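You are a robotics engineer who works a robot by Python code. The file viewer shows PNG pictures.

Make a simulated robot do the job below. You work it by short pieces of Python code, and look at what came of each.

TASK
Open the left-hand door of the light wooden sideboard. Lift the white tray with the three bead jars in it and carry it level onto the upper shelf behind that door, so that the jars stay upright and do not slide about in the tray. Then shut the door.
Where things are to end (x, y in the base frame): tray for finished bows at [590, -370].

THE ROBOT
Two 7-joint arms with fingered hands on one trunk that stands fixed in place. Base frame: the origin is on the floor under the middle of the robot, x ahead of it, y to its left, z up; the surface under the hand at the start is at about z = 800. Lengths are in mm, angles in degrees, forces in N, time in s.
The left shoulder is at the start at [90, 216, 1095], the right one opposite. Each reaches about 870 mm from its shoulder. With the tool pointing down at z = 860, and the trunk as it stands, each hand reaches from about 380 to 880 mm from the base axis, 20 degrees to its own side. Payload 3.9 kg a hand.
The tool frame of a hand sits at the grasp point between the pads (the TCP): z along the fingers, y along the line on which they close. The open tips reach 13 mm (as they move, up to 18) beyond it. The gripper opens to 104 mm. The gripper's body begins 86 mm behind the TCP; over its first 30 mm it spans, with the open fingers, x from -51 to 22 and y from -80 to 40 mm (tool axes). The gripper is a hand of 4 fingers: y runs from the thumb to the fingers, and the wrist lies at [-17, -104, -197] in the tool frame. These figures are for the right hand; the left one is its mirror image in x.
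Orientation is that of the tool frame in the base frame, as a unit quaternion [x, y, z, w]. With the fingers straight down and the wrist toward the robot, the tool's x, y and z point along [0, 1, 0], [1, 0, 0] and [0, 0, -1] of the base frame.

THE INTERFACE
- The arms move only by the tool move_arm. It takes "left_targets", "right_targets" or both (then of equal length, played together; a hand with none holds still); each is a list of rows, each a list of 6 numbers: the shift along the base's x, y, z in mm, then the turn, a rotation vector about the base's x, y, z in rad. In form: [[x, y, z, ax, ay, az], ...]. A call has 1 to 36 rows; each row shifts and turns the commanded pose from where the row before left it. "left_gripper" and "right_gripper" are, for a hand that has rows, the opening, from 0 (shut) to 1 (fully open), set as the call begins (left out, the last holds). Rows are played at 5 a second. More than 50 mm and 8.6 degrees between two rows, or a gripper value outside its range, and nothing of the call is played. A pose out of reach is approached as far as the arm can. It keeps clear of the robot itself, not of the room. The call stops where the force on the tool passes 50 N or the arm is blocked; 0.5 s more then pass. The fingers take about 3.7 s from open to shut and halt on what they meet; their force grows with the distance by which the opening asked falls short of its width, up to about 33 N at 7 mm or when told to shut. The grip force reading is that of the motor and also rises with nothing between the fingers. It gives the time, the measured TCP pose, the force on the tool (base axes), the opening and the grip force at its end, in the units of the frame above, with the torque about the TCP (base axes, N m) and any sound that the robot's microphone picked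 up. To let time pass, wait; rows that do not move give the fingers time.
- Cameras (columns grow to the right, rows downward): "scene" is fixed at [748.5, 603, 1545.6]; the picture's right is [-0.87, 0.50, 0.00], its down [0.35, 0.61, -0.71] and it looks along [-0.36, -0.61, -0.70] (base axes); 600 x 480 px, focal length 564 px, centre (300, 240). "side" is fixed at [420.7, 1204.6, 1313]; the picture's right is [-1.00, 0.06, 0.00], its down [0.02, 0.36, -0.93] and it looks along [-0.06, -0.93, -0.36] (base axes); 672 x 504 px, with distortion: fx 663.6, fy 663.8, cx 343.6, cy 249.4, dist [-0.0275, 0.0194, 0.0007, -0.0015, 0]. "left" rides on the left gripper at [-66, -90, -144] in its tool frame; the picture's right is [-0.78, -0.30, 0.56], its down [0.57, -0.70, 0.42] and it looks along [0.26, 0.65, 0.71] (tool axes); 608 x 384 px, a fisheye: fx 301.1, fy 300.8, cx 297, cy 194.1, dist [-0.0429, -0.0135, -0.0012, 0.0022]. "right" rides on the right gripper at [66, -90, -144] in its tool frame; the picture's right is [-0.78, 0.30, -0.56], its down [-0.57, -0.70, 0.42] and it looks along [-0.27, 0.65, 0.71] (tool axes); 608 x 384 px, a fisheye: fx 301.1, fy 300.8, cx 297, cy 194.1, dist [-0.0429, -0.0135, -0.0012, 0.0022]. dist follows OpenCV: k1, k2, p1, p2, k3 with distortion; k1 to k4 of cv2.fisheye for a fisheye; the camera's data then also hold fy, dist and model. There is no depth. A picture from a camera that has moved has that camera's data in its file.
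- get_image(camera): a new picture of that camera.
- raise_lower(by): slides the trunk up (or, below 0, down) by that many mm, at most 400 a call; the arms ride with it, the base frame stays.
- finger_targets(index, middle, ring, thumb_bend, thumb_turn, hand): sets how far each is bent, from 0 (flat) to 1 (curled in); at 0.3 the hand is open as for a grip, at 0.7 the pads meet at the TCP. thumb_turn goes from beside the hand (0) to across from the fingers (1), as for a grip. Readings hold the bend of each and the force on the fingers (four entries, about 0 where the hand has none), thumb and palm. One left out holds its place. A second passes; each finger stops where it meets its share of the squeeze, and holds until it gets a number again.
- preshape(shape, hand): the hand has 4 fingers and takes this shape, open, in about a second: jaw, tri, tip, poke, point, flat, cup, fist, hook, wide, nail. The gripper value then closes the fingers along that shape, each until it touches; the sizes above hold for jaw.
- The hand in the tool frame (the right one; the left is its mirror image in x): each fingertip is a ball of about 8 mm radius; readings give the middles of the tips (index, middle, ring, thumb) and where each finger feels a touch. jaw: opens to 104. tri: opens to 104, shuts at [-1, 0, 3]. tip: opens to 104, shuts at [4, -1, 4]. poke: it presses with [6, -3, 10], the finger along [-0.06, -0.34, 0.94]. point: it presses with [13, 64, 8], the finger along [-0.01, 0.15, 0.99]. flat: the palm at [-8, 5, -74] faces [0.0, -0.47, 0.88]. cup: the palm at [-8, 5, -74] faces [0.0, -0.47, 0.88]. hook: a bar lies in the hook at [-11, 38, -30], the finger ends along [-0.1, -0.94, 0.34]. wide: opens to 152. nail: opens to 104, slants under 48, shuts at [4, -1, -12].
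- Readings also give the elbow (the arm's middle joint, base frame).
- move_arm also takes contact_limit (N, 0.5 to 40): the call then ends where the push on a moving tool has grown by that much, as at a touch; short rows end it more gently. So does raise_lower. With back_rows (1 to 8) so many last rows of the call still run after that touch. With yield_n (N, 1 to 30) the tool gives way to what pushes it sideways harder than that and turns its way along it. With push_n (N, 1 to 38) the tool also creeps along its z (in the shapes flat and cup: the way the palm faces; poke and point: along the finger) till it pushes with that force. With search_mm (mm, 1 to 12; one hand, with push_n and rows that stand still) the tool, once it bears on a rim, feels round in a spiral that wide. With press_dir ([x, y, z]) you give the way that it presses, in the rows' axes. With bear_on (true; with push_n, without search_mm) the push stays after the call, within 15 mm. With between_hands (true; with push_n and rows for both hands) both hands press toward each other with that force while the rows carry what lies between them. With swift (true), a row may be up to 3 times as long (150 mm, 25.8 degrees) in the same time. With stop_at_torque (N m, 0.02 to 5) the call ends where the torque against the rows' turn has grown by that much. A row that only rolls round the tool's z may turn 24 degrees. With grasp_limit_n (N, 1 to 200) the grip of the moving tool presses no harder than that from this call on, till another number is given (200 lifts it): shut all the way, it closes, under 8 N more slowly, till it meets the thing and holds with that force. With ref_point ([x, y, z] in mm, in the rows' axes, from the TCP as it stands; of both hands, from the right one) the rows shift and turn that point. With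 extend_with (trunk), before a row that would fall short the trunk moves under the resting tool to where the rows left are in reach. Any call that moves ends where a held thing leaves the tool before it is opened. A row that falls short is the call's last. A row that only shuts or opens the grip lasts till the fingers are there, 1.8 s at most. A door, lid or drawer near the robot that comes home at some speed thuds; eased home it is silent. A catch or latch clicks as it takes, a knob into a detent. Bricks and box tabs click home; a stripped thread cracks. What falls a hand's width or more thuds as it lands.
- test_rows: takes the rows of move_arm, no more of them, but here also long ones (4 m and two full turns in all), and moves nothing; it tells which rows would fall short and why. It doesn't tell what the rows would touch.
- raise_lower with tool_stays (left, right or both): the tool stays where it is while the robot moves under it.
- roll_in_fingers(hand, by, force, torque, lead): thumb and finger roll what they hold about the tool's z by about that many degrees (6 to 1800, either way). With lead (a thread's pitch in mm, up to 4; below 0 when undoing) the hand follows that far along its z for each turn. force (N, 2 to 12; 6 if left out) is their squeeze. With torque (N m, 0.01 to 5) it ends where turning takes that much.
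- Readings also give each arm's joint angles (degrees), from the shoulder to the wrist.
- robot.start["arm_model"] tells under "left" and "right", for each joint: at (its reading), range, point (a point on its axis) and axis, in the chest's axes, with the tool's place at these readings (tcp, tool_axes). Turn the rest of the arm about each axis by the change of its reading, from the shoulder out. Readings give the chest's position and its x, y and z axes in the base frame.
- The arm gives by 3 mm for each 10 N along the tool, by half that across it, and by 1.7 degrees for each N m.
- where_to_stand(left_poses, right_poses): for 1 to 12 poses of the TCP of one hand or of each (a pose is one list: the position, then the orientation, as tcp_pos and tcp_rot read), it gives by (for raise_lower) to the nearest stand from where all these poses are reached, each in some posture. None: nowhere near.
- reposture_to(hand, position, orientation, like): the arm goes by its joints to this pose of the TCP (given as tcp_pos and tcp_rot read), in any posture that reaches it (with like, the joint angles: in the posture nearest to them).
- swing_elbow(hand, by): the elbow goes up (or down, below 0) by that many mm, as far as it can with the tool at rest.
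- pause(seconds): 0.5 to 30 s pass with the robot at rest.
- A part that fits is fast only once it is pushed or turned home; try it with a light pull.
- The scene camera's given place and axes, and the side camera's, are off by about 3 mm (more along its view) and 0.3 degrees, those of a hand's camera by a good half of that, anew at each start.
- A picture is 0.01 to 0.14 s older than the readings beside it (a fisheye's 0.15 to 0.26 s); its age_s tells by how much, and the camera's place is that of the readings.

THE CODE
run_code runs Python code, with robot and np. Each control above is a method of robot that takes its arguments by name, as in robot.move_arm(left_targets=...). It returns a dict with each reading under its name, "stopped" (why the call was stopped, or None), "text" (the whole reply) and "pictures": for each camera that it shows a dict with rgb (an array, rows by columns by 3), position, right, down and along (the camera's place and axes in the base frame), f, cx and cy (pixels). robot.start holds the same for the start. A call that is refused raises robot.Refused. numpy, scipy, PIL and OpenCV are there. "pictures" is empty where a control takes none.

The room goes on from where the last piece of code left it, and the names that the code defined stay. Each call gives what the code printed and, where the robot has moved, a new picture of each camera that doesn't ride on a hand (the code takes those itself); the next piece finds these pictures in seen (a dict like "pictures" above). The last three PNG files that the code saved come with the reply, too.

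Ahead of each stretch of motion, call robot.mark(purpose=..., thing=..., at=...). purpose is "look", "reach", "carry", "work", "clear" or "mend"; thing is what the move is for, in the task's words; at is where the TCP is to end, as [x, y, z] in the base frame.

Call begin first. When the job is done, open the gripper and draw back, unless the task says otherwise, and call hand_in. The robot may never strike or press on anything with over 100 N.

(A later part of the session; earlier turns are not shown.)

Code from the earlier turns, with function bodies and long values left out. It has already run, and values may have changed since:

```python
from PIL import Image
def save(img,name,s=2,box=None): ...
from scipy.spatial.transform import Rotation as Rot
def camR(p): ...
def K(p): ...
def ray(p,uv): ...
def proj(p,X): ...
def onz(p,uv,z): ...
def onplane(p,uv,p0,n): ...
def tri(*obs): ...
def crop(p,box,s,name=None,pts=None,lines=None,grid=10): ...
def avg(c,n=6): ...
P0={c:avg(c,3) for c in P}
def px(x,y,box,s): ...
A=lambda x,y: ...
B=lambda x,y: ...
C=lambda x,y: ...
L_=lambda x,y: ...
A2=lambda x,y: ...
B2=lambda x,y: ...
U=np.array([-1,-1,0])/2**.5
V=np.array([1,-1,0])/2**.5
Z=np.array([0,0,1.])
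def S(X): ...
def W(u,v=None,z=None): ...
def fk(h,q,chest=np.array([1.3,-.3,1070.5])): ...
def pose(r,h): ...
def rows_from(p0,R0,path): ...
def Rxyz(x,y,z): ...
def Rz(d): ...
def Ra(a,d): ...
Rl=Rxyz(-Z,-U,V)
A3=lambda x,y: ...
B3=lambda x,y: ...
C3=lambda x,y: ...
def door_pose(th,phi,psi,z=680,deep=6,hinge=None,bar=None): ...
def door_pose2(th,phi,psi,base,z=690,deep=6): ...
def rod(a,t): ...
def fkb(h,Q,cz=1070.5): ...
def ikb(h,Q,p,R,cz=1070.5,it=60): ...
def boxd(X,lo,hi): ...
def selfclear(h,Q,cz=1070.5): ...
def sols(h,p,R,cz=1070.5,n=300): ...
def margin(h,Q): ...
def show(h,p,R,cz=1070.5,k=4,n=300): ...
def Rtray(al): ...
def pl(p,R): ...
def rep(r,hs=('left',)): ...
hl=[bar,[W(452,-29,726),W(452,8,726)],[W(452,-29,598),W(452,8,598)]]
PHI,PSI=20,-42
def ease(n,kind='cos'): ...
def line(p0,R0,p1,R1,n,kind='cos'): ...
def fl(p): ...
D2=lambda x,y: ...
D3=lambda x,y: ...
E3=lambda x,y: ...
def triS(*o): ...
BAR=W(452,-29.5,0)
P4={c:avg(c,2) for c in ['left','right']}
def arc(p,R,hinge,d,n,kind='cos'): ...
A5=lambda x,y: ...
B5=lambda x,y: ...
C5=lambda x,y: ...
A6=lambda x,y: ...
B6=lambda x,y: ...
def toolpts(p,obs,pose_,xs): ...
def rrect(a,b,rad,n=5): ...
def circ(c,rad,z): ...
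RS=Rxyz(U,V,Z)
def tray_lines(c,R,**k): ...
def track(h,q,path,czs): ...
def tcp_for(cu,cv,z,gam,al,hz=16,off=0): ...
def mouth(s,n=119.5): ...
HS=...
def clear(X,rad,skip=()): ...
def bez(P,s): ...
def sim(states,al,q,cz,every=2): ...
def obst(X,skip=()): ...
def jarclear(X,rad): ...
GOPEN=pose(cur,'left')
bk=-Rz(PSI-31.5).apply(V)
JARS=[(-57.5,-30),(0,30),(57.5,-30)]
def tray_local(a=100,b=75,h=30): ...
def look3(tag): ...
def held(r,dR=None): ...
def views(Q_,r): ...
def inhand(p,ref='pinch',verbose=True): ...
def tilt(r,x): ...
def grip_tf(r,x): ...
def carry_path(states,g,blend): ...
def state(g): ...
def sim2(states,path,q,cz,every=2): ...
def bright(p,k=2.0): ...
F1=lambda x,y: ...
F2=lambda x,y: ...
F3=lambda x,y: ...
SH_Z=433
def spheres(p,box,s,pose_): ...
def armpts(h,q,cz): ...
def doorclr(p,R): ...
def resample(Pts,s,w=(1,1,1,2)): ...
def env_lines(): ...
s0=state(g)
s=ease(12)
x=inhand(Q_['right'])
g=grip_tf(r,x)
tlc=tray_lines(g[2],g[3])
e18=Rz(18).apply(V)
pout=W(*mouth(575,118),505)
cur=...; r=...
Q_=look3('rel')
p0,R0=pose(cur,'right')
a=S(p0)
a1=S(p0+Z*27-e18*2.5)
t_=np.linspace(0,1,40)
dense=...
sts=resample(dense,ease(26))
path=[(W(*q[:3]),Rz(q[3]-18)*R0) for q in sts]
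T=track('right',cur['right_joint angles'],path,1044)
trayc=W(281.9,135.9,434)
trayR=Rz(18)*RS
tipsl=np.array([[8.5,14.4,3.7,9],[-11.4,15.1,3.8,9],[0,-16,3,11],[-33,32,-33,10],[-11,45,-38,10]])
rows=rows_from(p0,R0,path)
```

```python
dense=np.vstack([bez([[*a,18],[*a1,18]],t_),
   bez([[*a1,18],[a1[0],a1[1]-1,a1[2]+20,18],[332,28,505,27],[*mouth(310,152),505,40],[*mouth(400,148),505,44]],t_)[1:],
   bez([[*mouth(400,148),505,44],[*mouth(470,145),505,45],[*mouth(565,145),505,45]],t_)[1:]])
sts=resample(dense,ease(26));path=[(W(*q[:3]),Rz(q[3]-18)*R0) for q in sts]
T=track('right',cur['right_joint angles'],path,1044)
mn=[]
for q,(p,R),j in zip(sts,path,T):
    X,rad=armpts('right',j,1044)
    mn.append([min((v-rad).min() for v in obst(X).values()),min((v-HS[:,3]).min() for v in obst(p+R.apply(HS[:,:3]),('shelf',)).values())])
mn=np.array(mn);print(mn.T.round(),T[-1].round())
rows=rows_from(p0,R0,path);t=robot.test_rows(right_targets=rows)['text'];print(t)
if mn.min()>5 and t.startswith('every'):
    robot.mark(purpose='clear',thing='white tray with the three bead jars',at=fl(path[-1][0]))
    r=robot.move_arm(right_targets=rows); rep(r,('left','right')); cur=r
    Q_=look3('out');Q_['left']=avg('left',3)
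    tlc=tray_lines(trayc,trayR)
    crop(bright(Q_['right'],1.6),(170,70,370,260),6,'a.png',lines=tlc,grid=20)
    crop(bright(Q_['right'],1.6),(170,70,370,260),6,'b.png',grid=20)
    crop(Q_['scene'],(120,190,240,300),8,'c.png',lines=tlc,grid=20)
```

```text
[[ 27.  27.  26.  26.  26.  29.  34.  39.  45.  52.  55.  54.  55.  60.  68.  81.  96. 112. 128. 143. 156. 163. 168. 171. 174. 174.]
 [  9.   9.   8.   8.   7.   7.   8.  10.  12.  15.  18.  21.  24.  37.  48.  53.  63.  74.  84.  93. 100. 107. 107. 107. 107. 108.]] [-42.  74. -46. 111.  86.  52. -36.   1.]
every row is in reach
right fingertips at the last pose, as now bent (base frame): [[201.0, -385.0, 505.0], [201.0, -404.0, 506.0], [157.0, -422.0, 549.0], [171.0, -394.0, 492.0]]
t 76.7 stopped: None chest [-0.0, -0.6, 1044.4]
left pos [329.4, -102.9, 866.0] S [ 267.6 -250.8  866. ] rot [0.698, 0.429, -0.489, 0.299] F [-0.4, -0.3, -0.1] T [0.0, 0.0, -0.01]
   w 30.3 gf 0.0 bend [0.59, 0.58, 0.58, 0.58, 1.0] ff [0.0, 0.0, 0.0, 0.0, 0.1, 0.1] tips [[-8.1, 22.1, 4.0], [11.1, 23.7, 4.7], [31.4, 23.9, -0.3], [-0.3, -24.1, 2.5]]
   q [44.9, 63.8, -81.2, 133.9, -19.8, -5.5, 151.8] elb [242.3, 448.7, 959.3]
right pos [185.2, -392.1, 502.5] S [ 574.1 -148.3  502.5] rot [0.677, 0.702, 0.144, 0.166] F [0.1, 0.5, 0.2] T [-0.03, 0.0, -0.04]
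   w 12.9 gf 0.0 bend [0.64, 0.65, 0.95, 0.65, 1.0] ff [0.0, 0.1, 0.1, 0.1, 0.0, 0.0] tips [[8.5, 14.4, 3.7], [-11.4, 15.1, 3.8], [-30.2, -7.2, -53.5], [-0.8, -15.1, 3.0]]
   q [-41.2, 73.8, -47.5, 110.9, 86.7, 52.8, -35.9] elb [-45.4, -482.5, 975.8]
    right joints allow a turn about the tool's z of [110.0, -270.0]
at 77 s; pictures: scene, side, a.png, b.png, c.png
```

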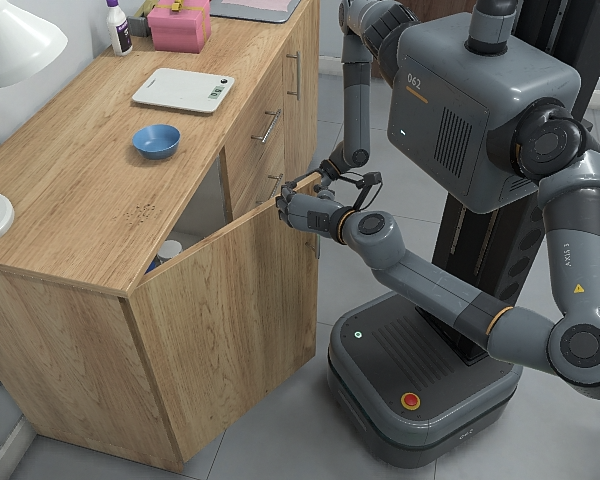

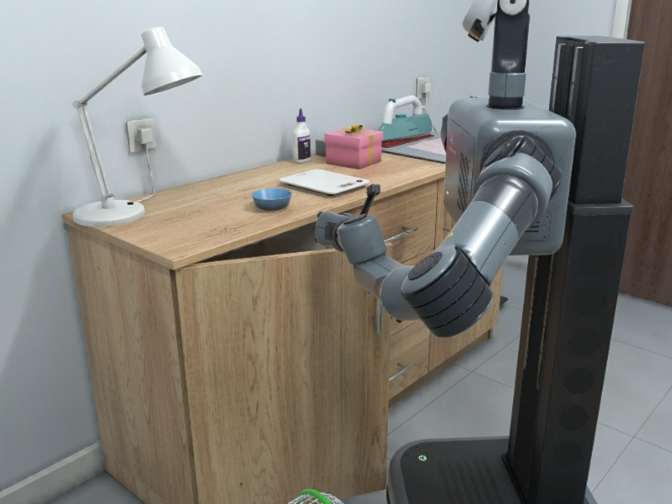

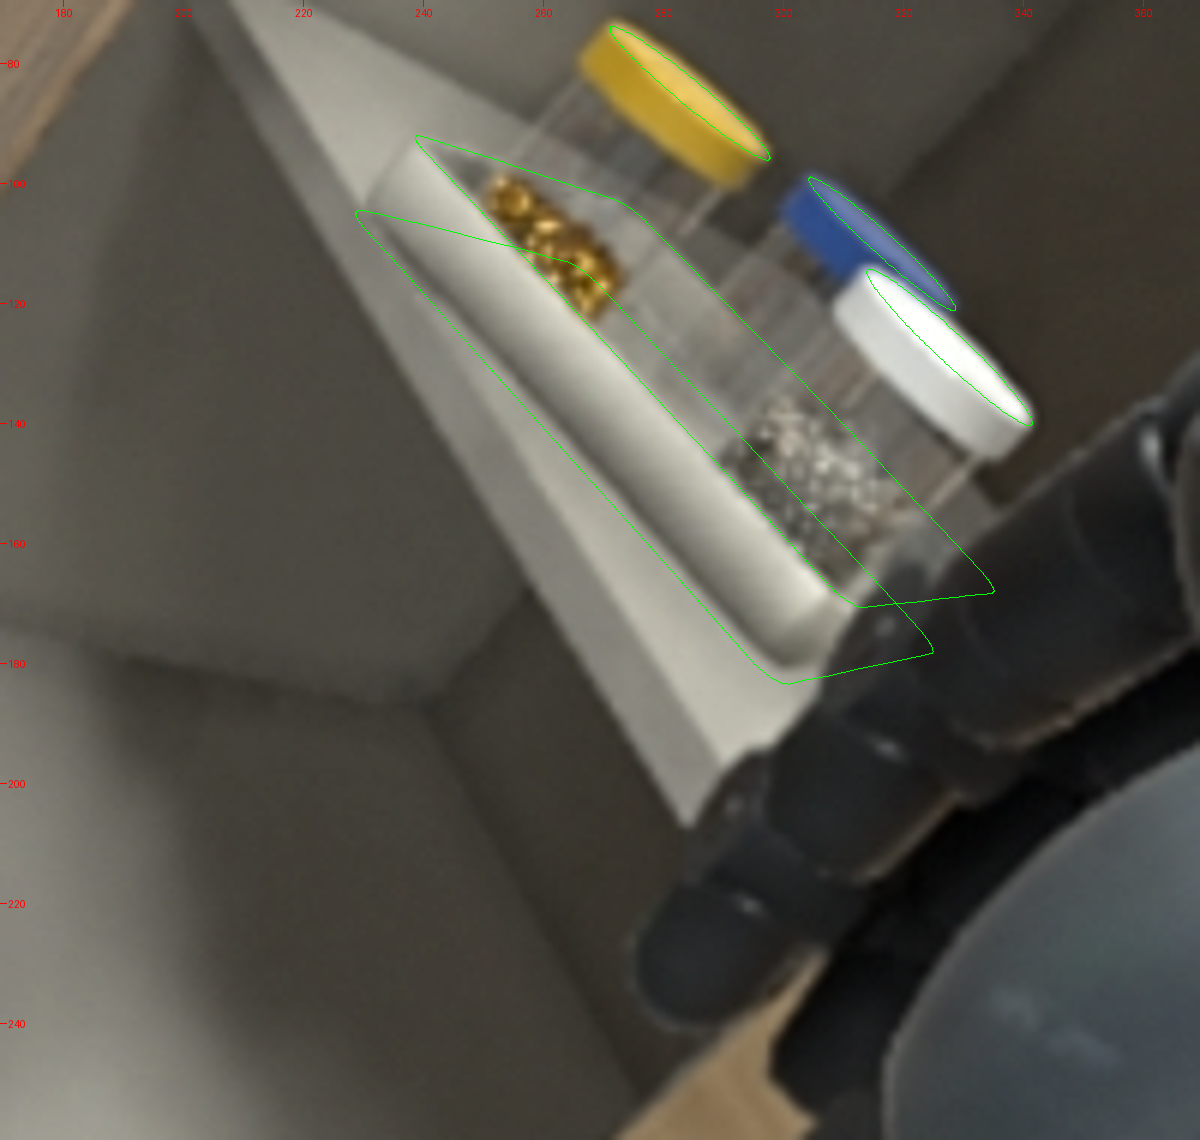

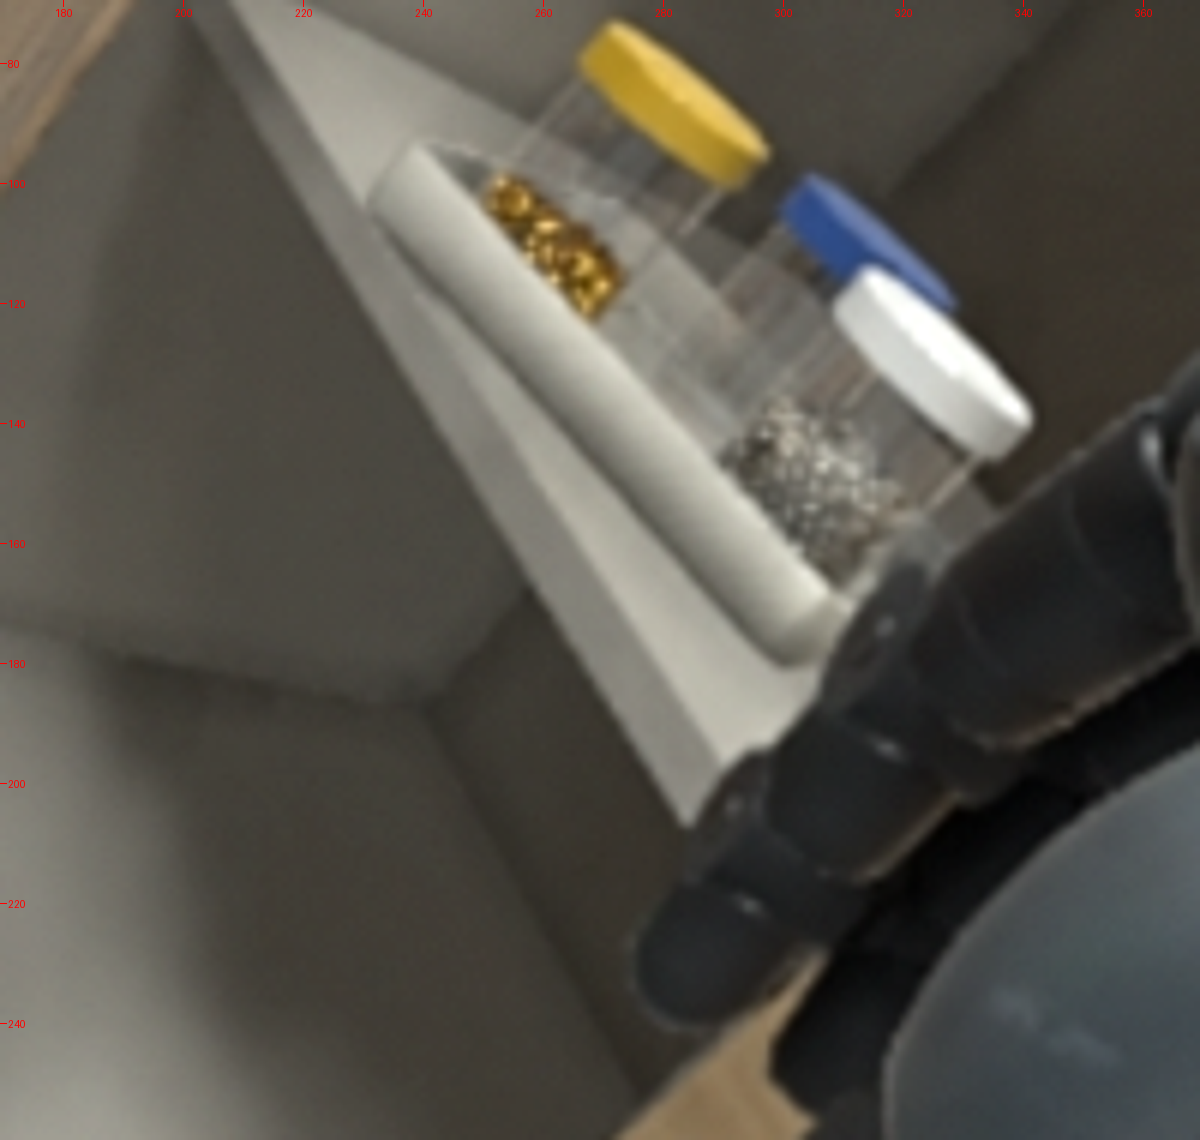

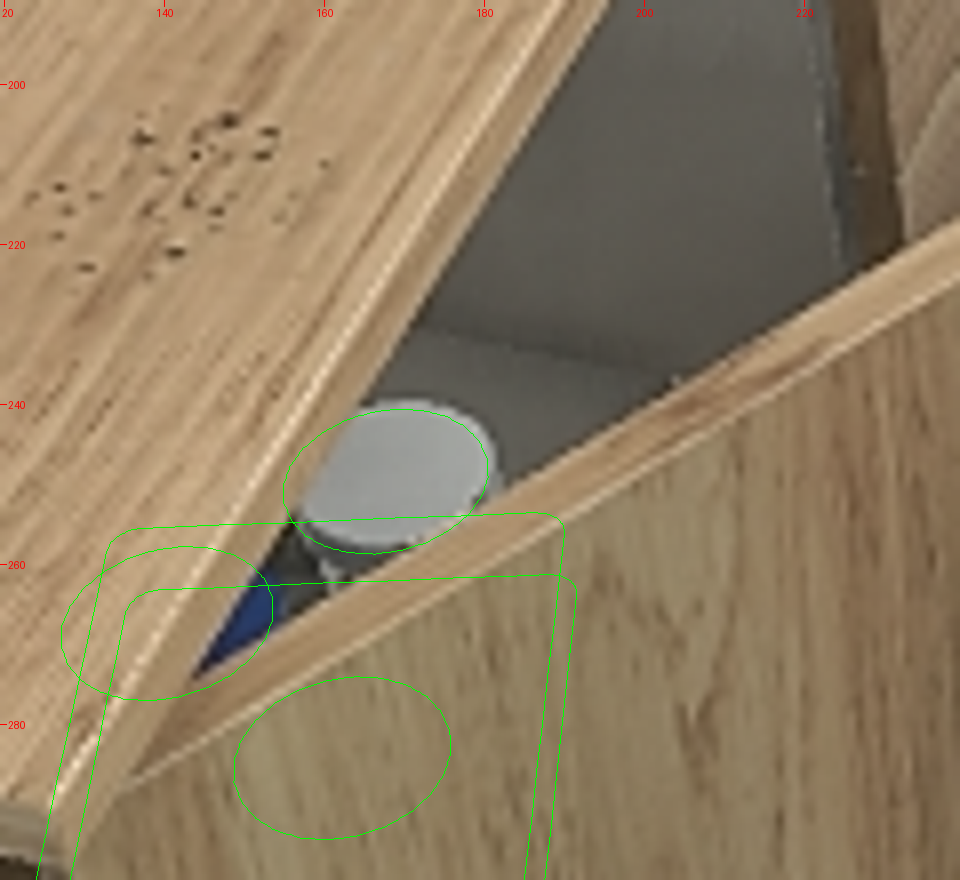

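```python
HINGE=W(11,9,0)
pg,Rg=door_pose2(31.6,PHI,PSI,Rl,z=672,deep=8)
print(pg,GOPEN[0])
robot.mark(purpose='reach',thing='left-hand door of the sideboard',at=fl(pg))
r=robot.raise_lower(by=-174); rep(r,('left','right')); cur=r
PLd=avg('left',3)
b=HINGE+Rz(-31.6).apply(BAR-HINGE)
crop(PLd,(200,100,560,384),3,'a.png',lines=[[b+Z*743,b+Z*577]],grid=20)
p0,R0=pose(cur,'left')
s=ease(9);pts=bez([p0,pg+bk*70,pg],s);rv=(Rg*R0.inv()).as_rotvec()
path=[(p,Rot.from_rotvec(rv*t)*R0) for p,t in zip(pts,s)]
rows=rows_from(p0,R0,path)
print(robot.test_rows(left_targets=rows+rows_from(pg,Rg,arc(pg,Rg,HINGE,-31.6,20)))['text'])
```

```text
[ 252.84 -176.91  672.  ] [ 250.9 -176.6  671.7]
t 79.5 stopped: None chest [-0.0, -0.1, 870.9]
left pos [329.0, -103.9, 690.5] S [ 268.6 -250.4  690.5] rot [0.698, 0.429, -0.489, 0.299] F [0.3, 0.2, -0.2] T [-0.02, -0.01, 0.02]
   w 30.3 gf 0.0 bend [0.59, 0.58, 0.58, 0.58, 1.0] ff [0.0, 0.0, 0.1, 0.0, 0.0, 0.0] tips [[-8.1, 22.1, 4.0], [11.1, 23.7, 4.7], [31.4, 23.9, -0.3], [-0.3, -24.1, 2.5]]
   q [45.0, 63.8, -81.3, 133.8, -20.2, -5.5, 152.3] elb [244.4, 447.9, 785.1]
right pos [184.8, -393.1, 329.0] S [ 575.1 -147.9  329. ] rot [0.677, 0.702, 0.144, 0.166] F [0.3, -0.1, 0.5] T [0.01, -0.02, 0.03]
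   w 12.9 gf 0.0 bend [0.64, 0.65, 0.95, 0.65, 1.0] ff [0.0, 0.0, 0.0, 0.0, 0.0, 0.1] tips [[8.5, 14.4, 3.7], [-11.4, 15.1, 3.8], [-30.2, -7.2, -53.5], [-0.8, -15.1, 3.0]]
   q [-40.8, 74.1, -48.2, 111.1, 87.1, 53.2, -35.9] elb [-42.1, -481.7, 803.1]
every row is in reach
left fingertips at the last pose, as now bent (base frame): [[379.0, -402.0, 679.0], [379.0, -396.0, 660.0], [380.0, -385.0, 642.0], [333.0, -401.0, 671.0]]
at 79 s; pictures: scene, side, a.png
```

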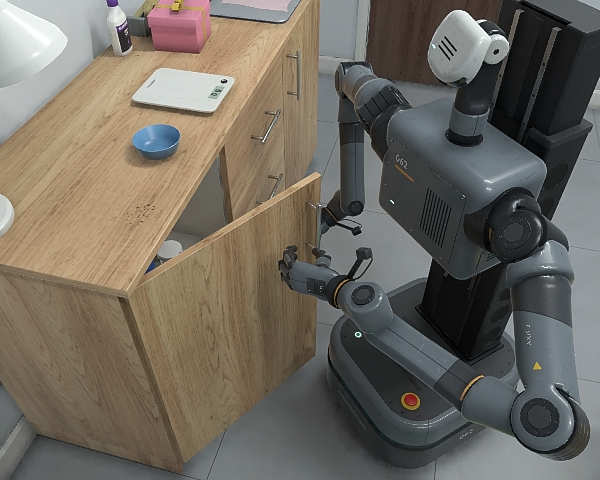

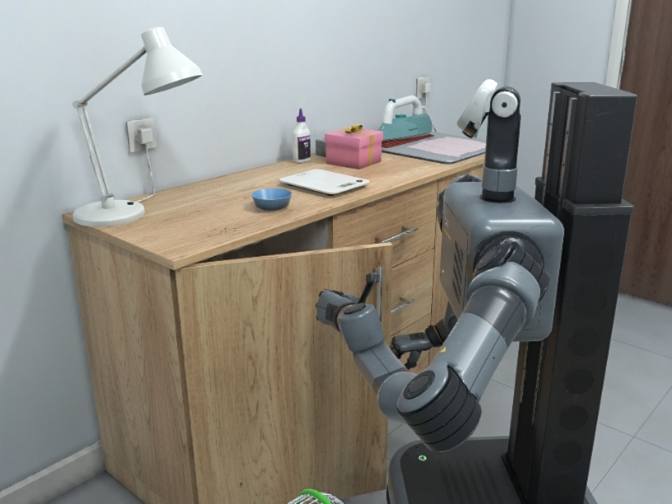

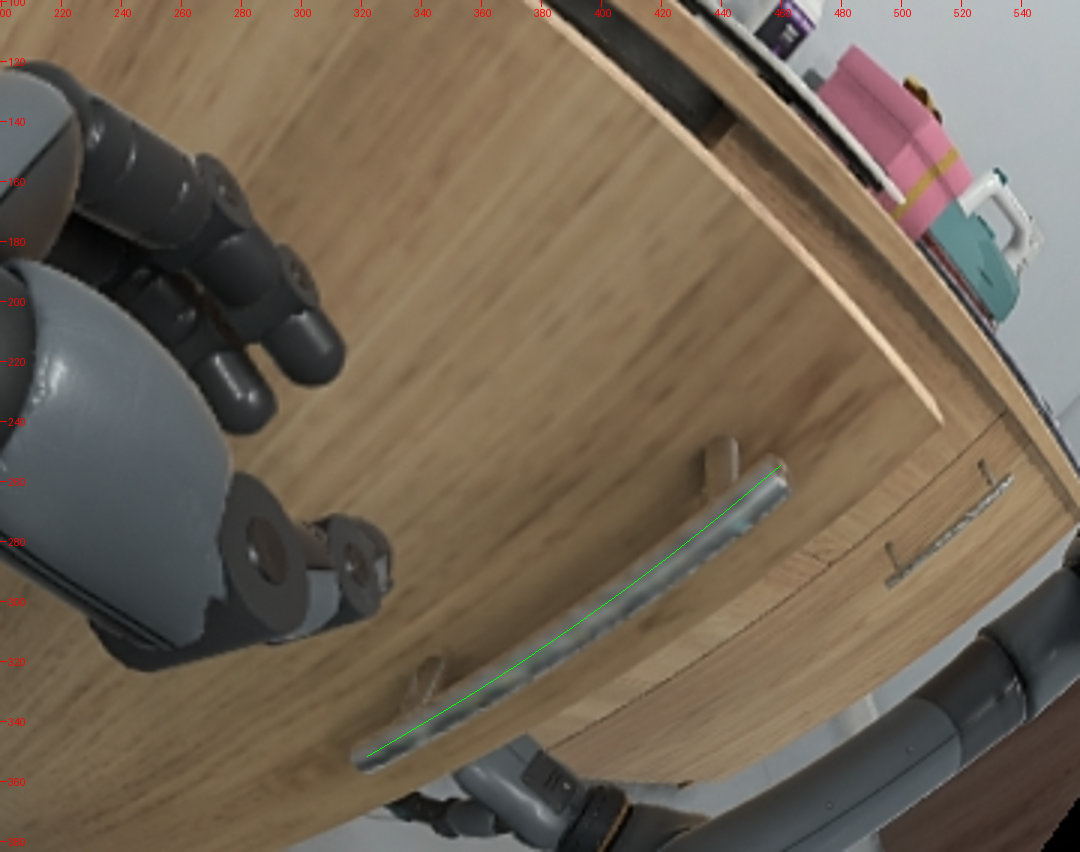

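```python
pg=np.array([250.9,-176.4,672.])
pts=bez([p0,pg+bk*70,pg],s);path=[(p,Rot.from_rotvec(rv*t)*R0) for p,t in zip(pts,s)]
r=robot.move_arm(left_targets=rows_from(p0,R0,path)); rep(r); cur=r
if r['stopped'] is None and max(r['left_finger forces'])<2:
    r=robot.move_arm(left_targets=[[0]*6],left_gripper=0.0,grasp_limit_n=18); rep(r); cur=r
    if r['left_gripper_force']>10:
        pend=np.array([354.4,-396.4,672.])
        ss=ease(24,'mj');path=arc(pg,Rg,HINGE,-31.6,24,'mj');err=pend-path[-1][0];print(err)
        path=[(p+err*t,R) for (p,R),t in zip(path,ss)]
        robot.mark(purpose='work',thing='left-hand door of the sideboard',at=fl(pend))
        r=robot.move_arm(left_targets=rows_from(pg,Rg,path)); rep(r); cur=r
PC={c:avg(c,3) for c in ['left','scene','side']}
im1=crop(P4['left'],(250,60,560,384),2.2,grid=40);im2=crop(PC['left'],(250,60,560,384),2.2,grid=40)
im=Image.new('RGB',(im1.width*2,im1.height));im.paste(im1,(0,0));im.paste(im2,(im1.width,0));im.save('a.png')
```

```text
t 81.7 stopped: None chest [0.1, -0.1, 870.9]
left pos [251.2, -175.9, 671.2] S [ 374.6 -254.5  671.2] rot [0.703, 0.419, -0.494, 0.294] F [0.3, 0.9, -0.5] T [-0.01, -0.02, -0.02]
   w 30.3 gf 0.1 bend [0.59, 0.58, 0.58, 0.58, 1.0] ff [0.0, 0.1, 0.1, 0.0, 0.1, 0.0] tips [[-8.1, 22.1, 4.0], [11.1, 23.7, 4.7], [31.4, 23.9, -0.3], [-0.3, -24.1, 2.5]]
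   q [44.4, 46.0, -90.9, 134.3, -22.6, -23.2, 146.1] elb [274.1, 385.7, 727.1]
    left joints allow a turn about the tool's z of [360.0, -40.0]
t 84.2 stopped: None chest [-0.0, -0.4, 870.9]
left pos [250.3, -176.8, 670.7] S [ 375.8 -254.5  670.7] rot [0.704, 0.419, -0.492, 0.294] F [-1.3, -3.1, 0.0] T [0.04, -0.13, 0.02]
   w 4.9 gf 17.8 bend [0.71, 0.69, 0.68, 0.68, 1.0] ff [7.5, 4.1, 4.3, 0.1, 13.7, 0.0] tips [[-7.3, 5.8, 3.6], [10.3, 9.6, 3.0], [29.8, 10.7, 0.4], [-0.3, -8.0, 2.5]]
   q [44.5, 45.8, -91.0, 134.2, -22.8, -23.3, 146.0] elb [271.8, 386.3, 728.4]
    left_mean force [0.37, -0.92, -0.16]
    left_touch [[-5.2, 4.7, -5.2], [12.3, 6.0, -0.3], [29.3, 6.2, 2.0], [1.2, -5.2, -4.6]]
    right_mean force [0.02, 0.04, 0.09]
    left joints allow a turn about the tool's z of [360.0, -40.0]
[0.38 1.92 0.  ]
t 89.3 stopped: None chest [-0.2, -1.1, 870.2]
left pos [353.4, -398.5, 670.7] S [459.7 -24.8 670.7] rot [0.563, 0.593, -0.395, 0.418] F [-2.3, -6.0, 0.5] T [0.04, -0.18, 0.02]
   w 2.6 gf 17.9 bend [0.71, 0.69, 0.68, 0.69, 1.0] ff [5.0, 3.4, 4.6, 0.0, 16.0, 0.1] tips [[-7.1, 4.3, 3.2], [11.3, 8.5, 2.9], [29.8, 10.7, 0.4], [-0.3, -8.0, 2.5]]
   q [59.0, -5.5, -90.0, 88.3, -19.8, -59.4, 165.1] elb [305.9, 124.8, 715.8]
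    left_touch [[-5.7, 3.3, -5.1], [12.2, 3.6, -0.3], [29.9, 6.1, 0.9], [0.1, -5.1, -5.2]]
    left joints allow a turn about the tool's z of [50.0, -30.0]
    heard click
at 89 s; pictures: scene, side, a.png
```

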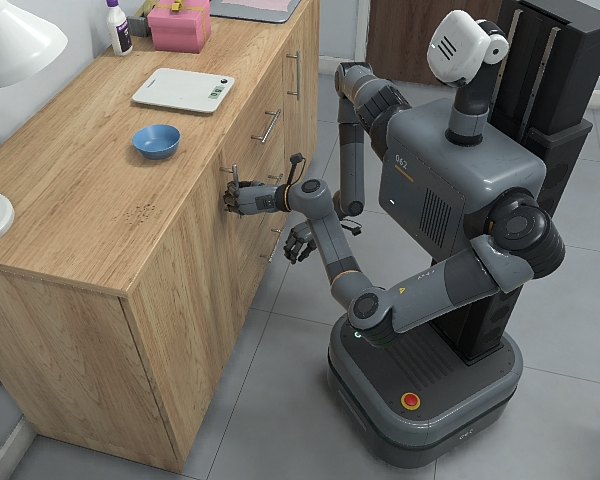

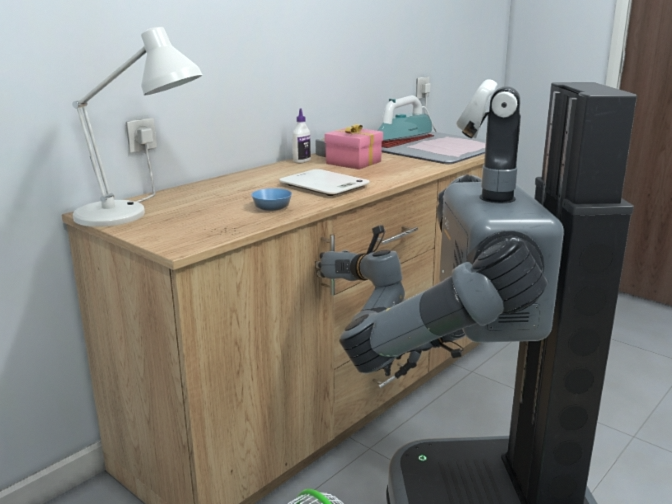

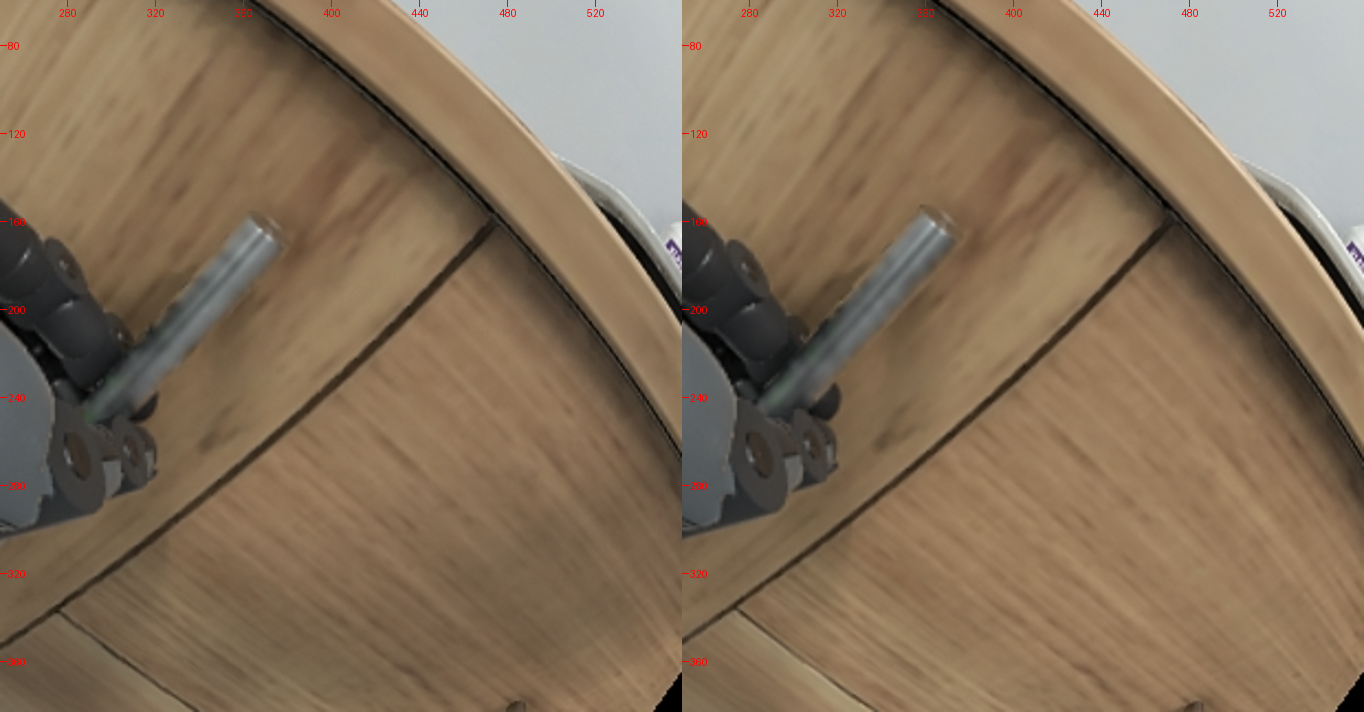

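```python
p0,R0=pose(cur,'left');bk0=-Rz(PSI).apply(V);pe=W(330,-175,700)
pts=bez([p0,p0+bk0*130,pe],ease(10))
rows=rows_from(p0,R0,[(p,R0) for p in pts])+[[0]*6]*4
print(robot.test_rows(left_targets=rows)['text'])
robot.mark(purpose='clear',thing='left-hand door of the sideboard',at=fl(pe))
r=robot.move_arm(left_targets=[[0]*6],left_gripper=0.27,grasp_limit_n=200); rep(r)
if r['left_grip_width']>20:
    r=robot.move_arm(left_targets=rows,right_targets=[[0]*6]*len(rows),left_gripper=1.0,right_gripper=1.0); rep(r,('left','right'))
cur=r
PE={c:avg(c,3) for c in ['left','right','scene','side']}
im=Image.new('RGB',(1280,1080))
im.paste(crop(P2s,(60,60,320,300),2.4,grid=0) if 'P2s' in globals() else crop(P0['scene'],(60,40,320,280),2.4,grid=0),(0,0));im.paste(crop(PE['scene'],(60,40,320,280),2.4,grid=0),(640,0))
im.paste(crop(P0['side'],(160,130,410,320),2.5,grid=0),(0,590));im.paste(crop(PE['side'],(160,130,410,320),2.5,grid=0),(640,590));im.save('a.png')
crop(PE['left'],(0,0,608,384),2,'b.png',lines=hl,grid=0)
```

```text
every row is in reach
left fingertips at the last pose, as now bent (base frame): [[345.0, -203.0, 707.0], [349.0, -196.0, 690.0], [351.0, -187.0, 673.0], [332.0, -200.0, 700.0]]
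t 91.5 stopped: None chest [1.0, -0.4, 871.1]
left pos [352.8, -398.1, 671.4] S [459.8 -25.5 671.4] rot [0.564, 0.594, -0.392, 0.419] F [-0.3, 0.3, -0.1] T [-0.02, 0.04, -0.01]
   w 28.3 gf 0.1 bend [0.59, 0.59, 0.59, 0.59, 1.0] ff [0.0, 0.0, 0.1, 0.1, 0.0, 0.1] tips [[-9.2, 21.8, 3.3], [10.9, 21.8, 4.5], [31.3, 22.0, 0.7], [0.6, -21.9, 2.0]]
   q [59.1, -5.9, -89.9, 88.0, -19.7, -59.6, 164.8] elb [306.0, 127.4, 713.2]
    left_mean force [-0.09, -0.61, -0.64]
    right_mean force [0.16, 0.09, -0.06]
    left joints allow a turn about the tool's z of [50.0, -30.0]
t 94.4 stopped: None chest [1.0, -0.3, 870.6]
left pos [341.2, -197.7, 700.9] S [ 326.3 -175.4  700.9] rot [0.562, 0.595, -0.396, 0.416] F [-0.2, -0.2, 0.5] T [-0.01, 0.01, 0.0]
   w 101.7 gf 0.0 bend [0.31, 0.3, 0.3, 0.3, 0.97] ff [0.0, 0.1, 0.0, 0.0, 0.0, 0.1] tips [[-12.1, 59.1, 2.9], [11.3, 59.1, 5.1], [34.9, 59.7, 1.4], [0.0, -60.0, 0.7]]
   q [36.2, 29.0, -83.3, 131.0, -26.7, -59.9, 146.1] elb [254.9, 318.8, 661.4]
right pos [186.2, -393.7, 328.5] S [ 574.5 -146.4  328.5] rot [0.678, 0.701, 0.145, 0.167] F [-0.1, 0.3, -0.8] T [0.02, -0.02, -0.01]
   w 94.0 gf 0.0 bend [0.32, 0.3, 0.95, 0.36, 0.98] ff [0.0, 0.0, 0.0, 0.0, 0.1, 0.1] tips [[12.2, 58.8, 3.2], [-11.0, 59.4, 3.3], [-30.2, -7.2, -53.5], [-0.3, -59.9, 0.3]]
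   q [-40.8, 74.1, -48.1, 111.0, 87.1, 53.2, -35.9] elb [-43.7, -485.3, 805.8]
    left_mean force [0.29, -0.05, -0.36]
    right_mean force [-0.07, -0.02, 0.07]
    left joints allow a turn about the tool's z of [60.0, -80.0]
    right joints allow a turn about the tool's z of [110.0, -270.0]
at 95 s; pictures: scene, side, a.png, b.png
```

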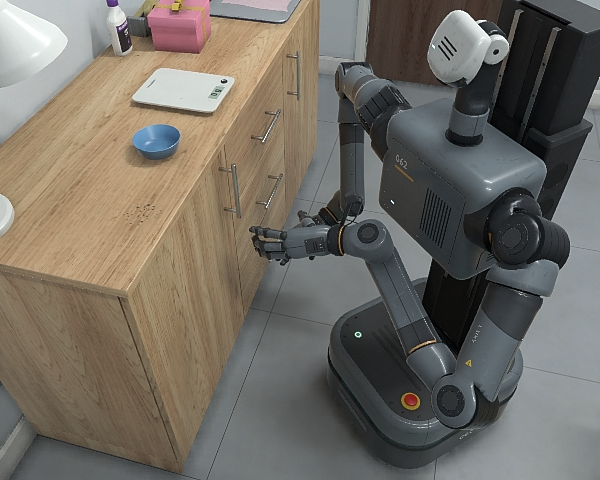

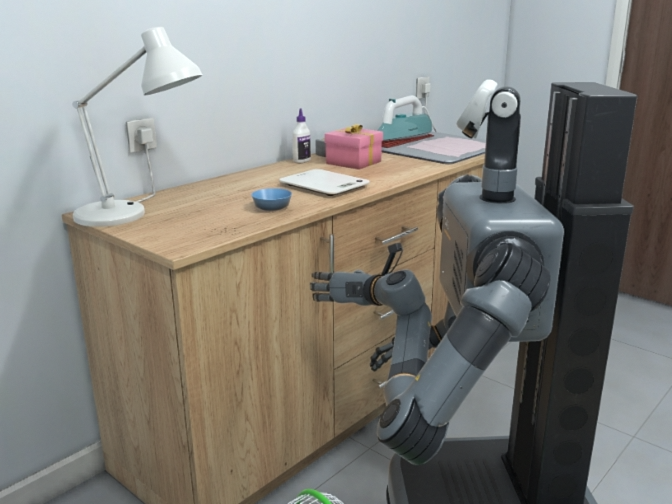

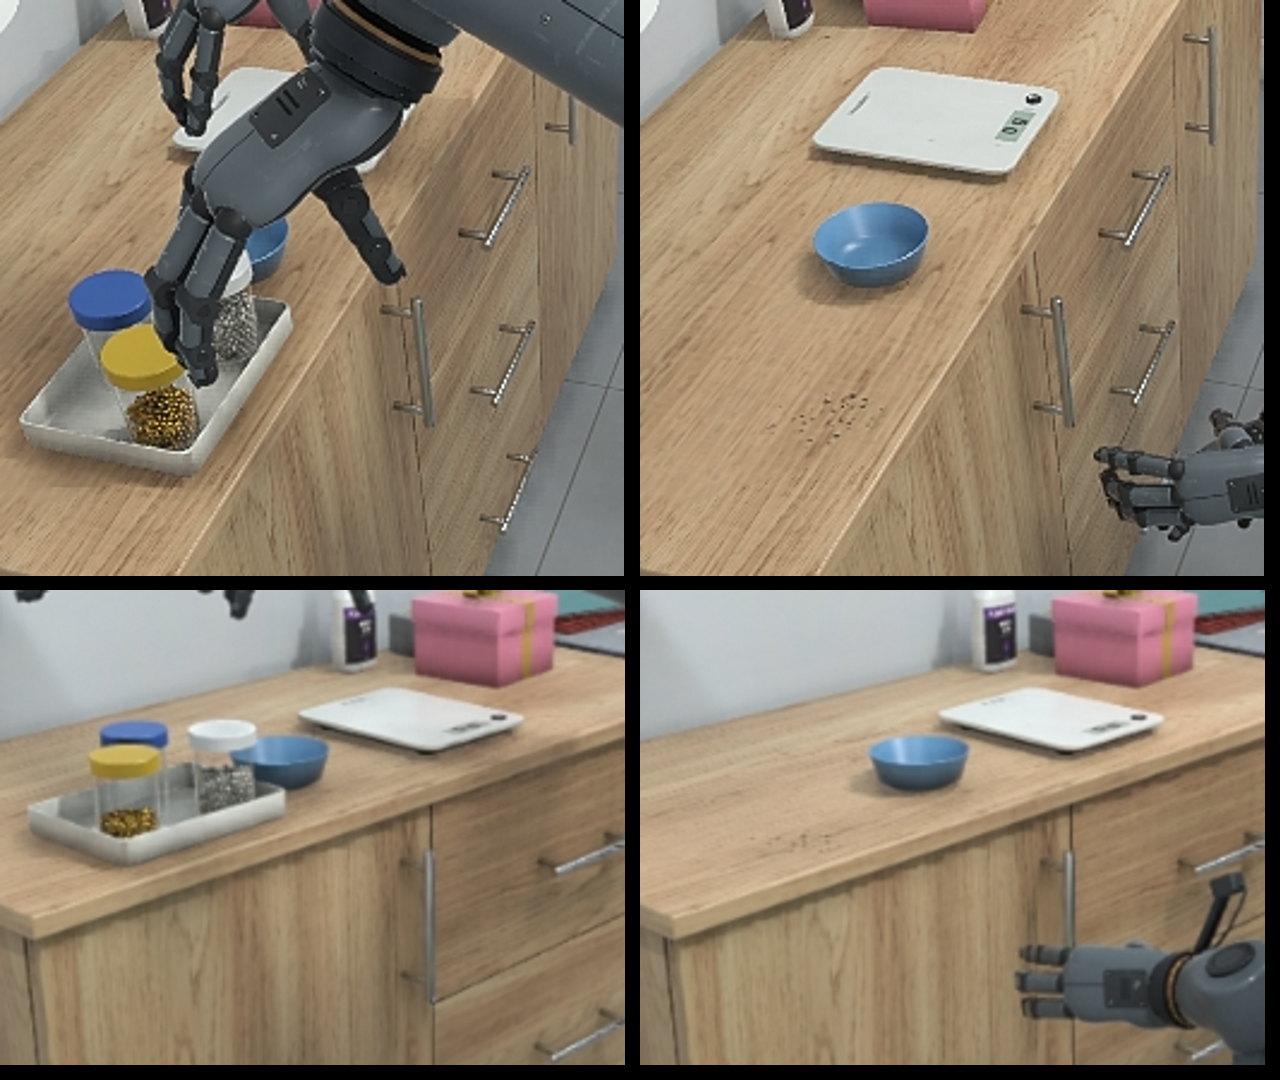

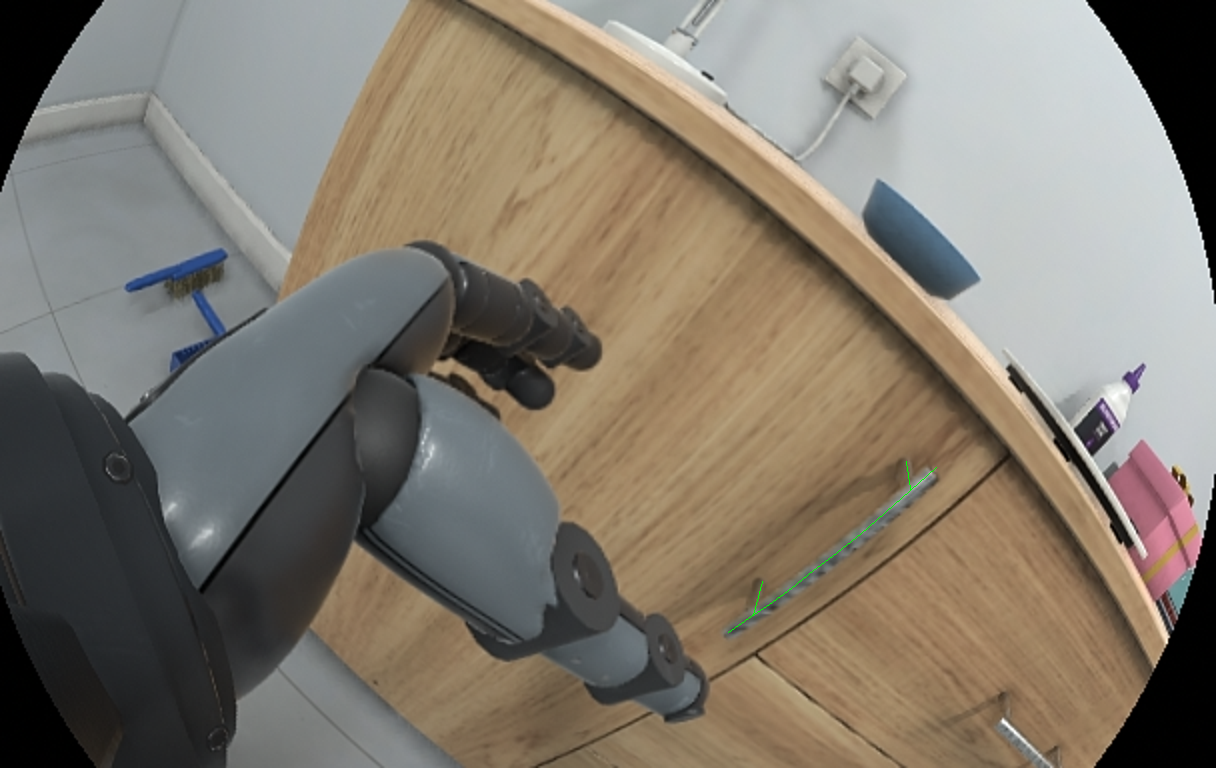

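Request:
hand_in()

```text
Handed in.
```

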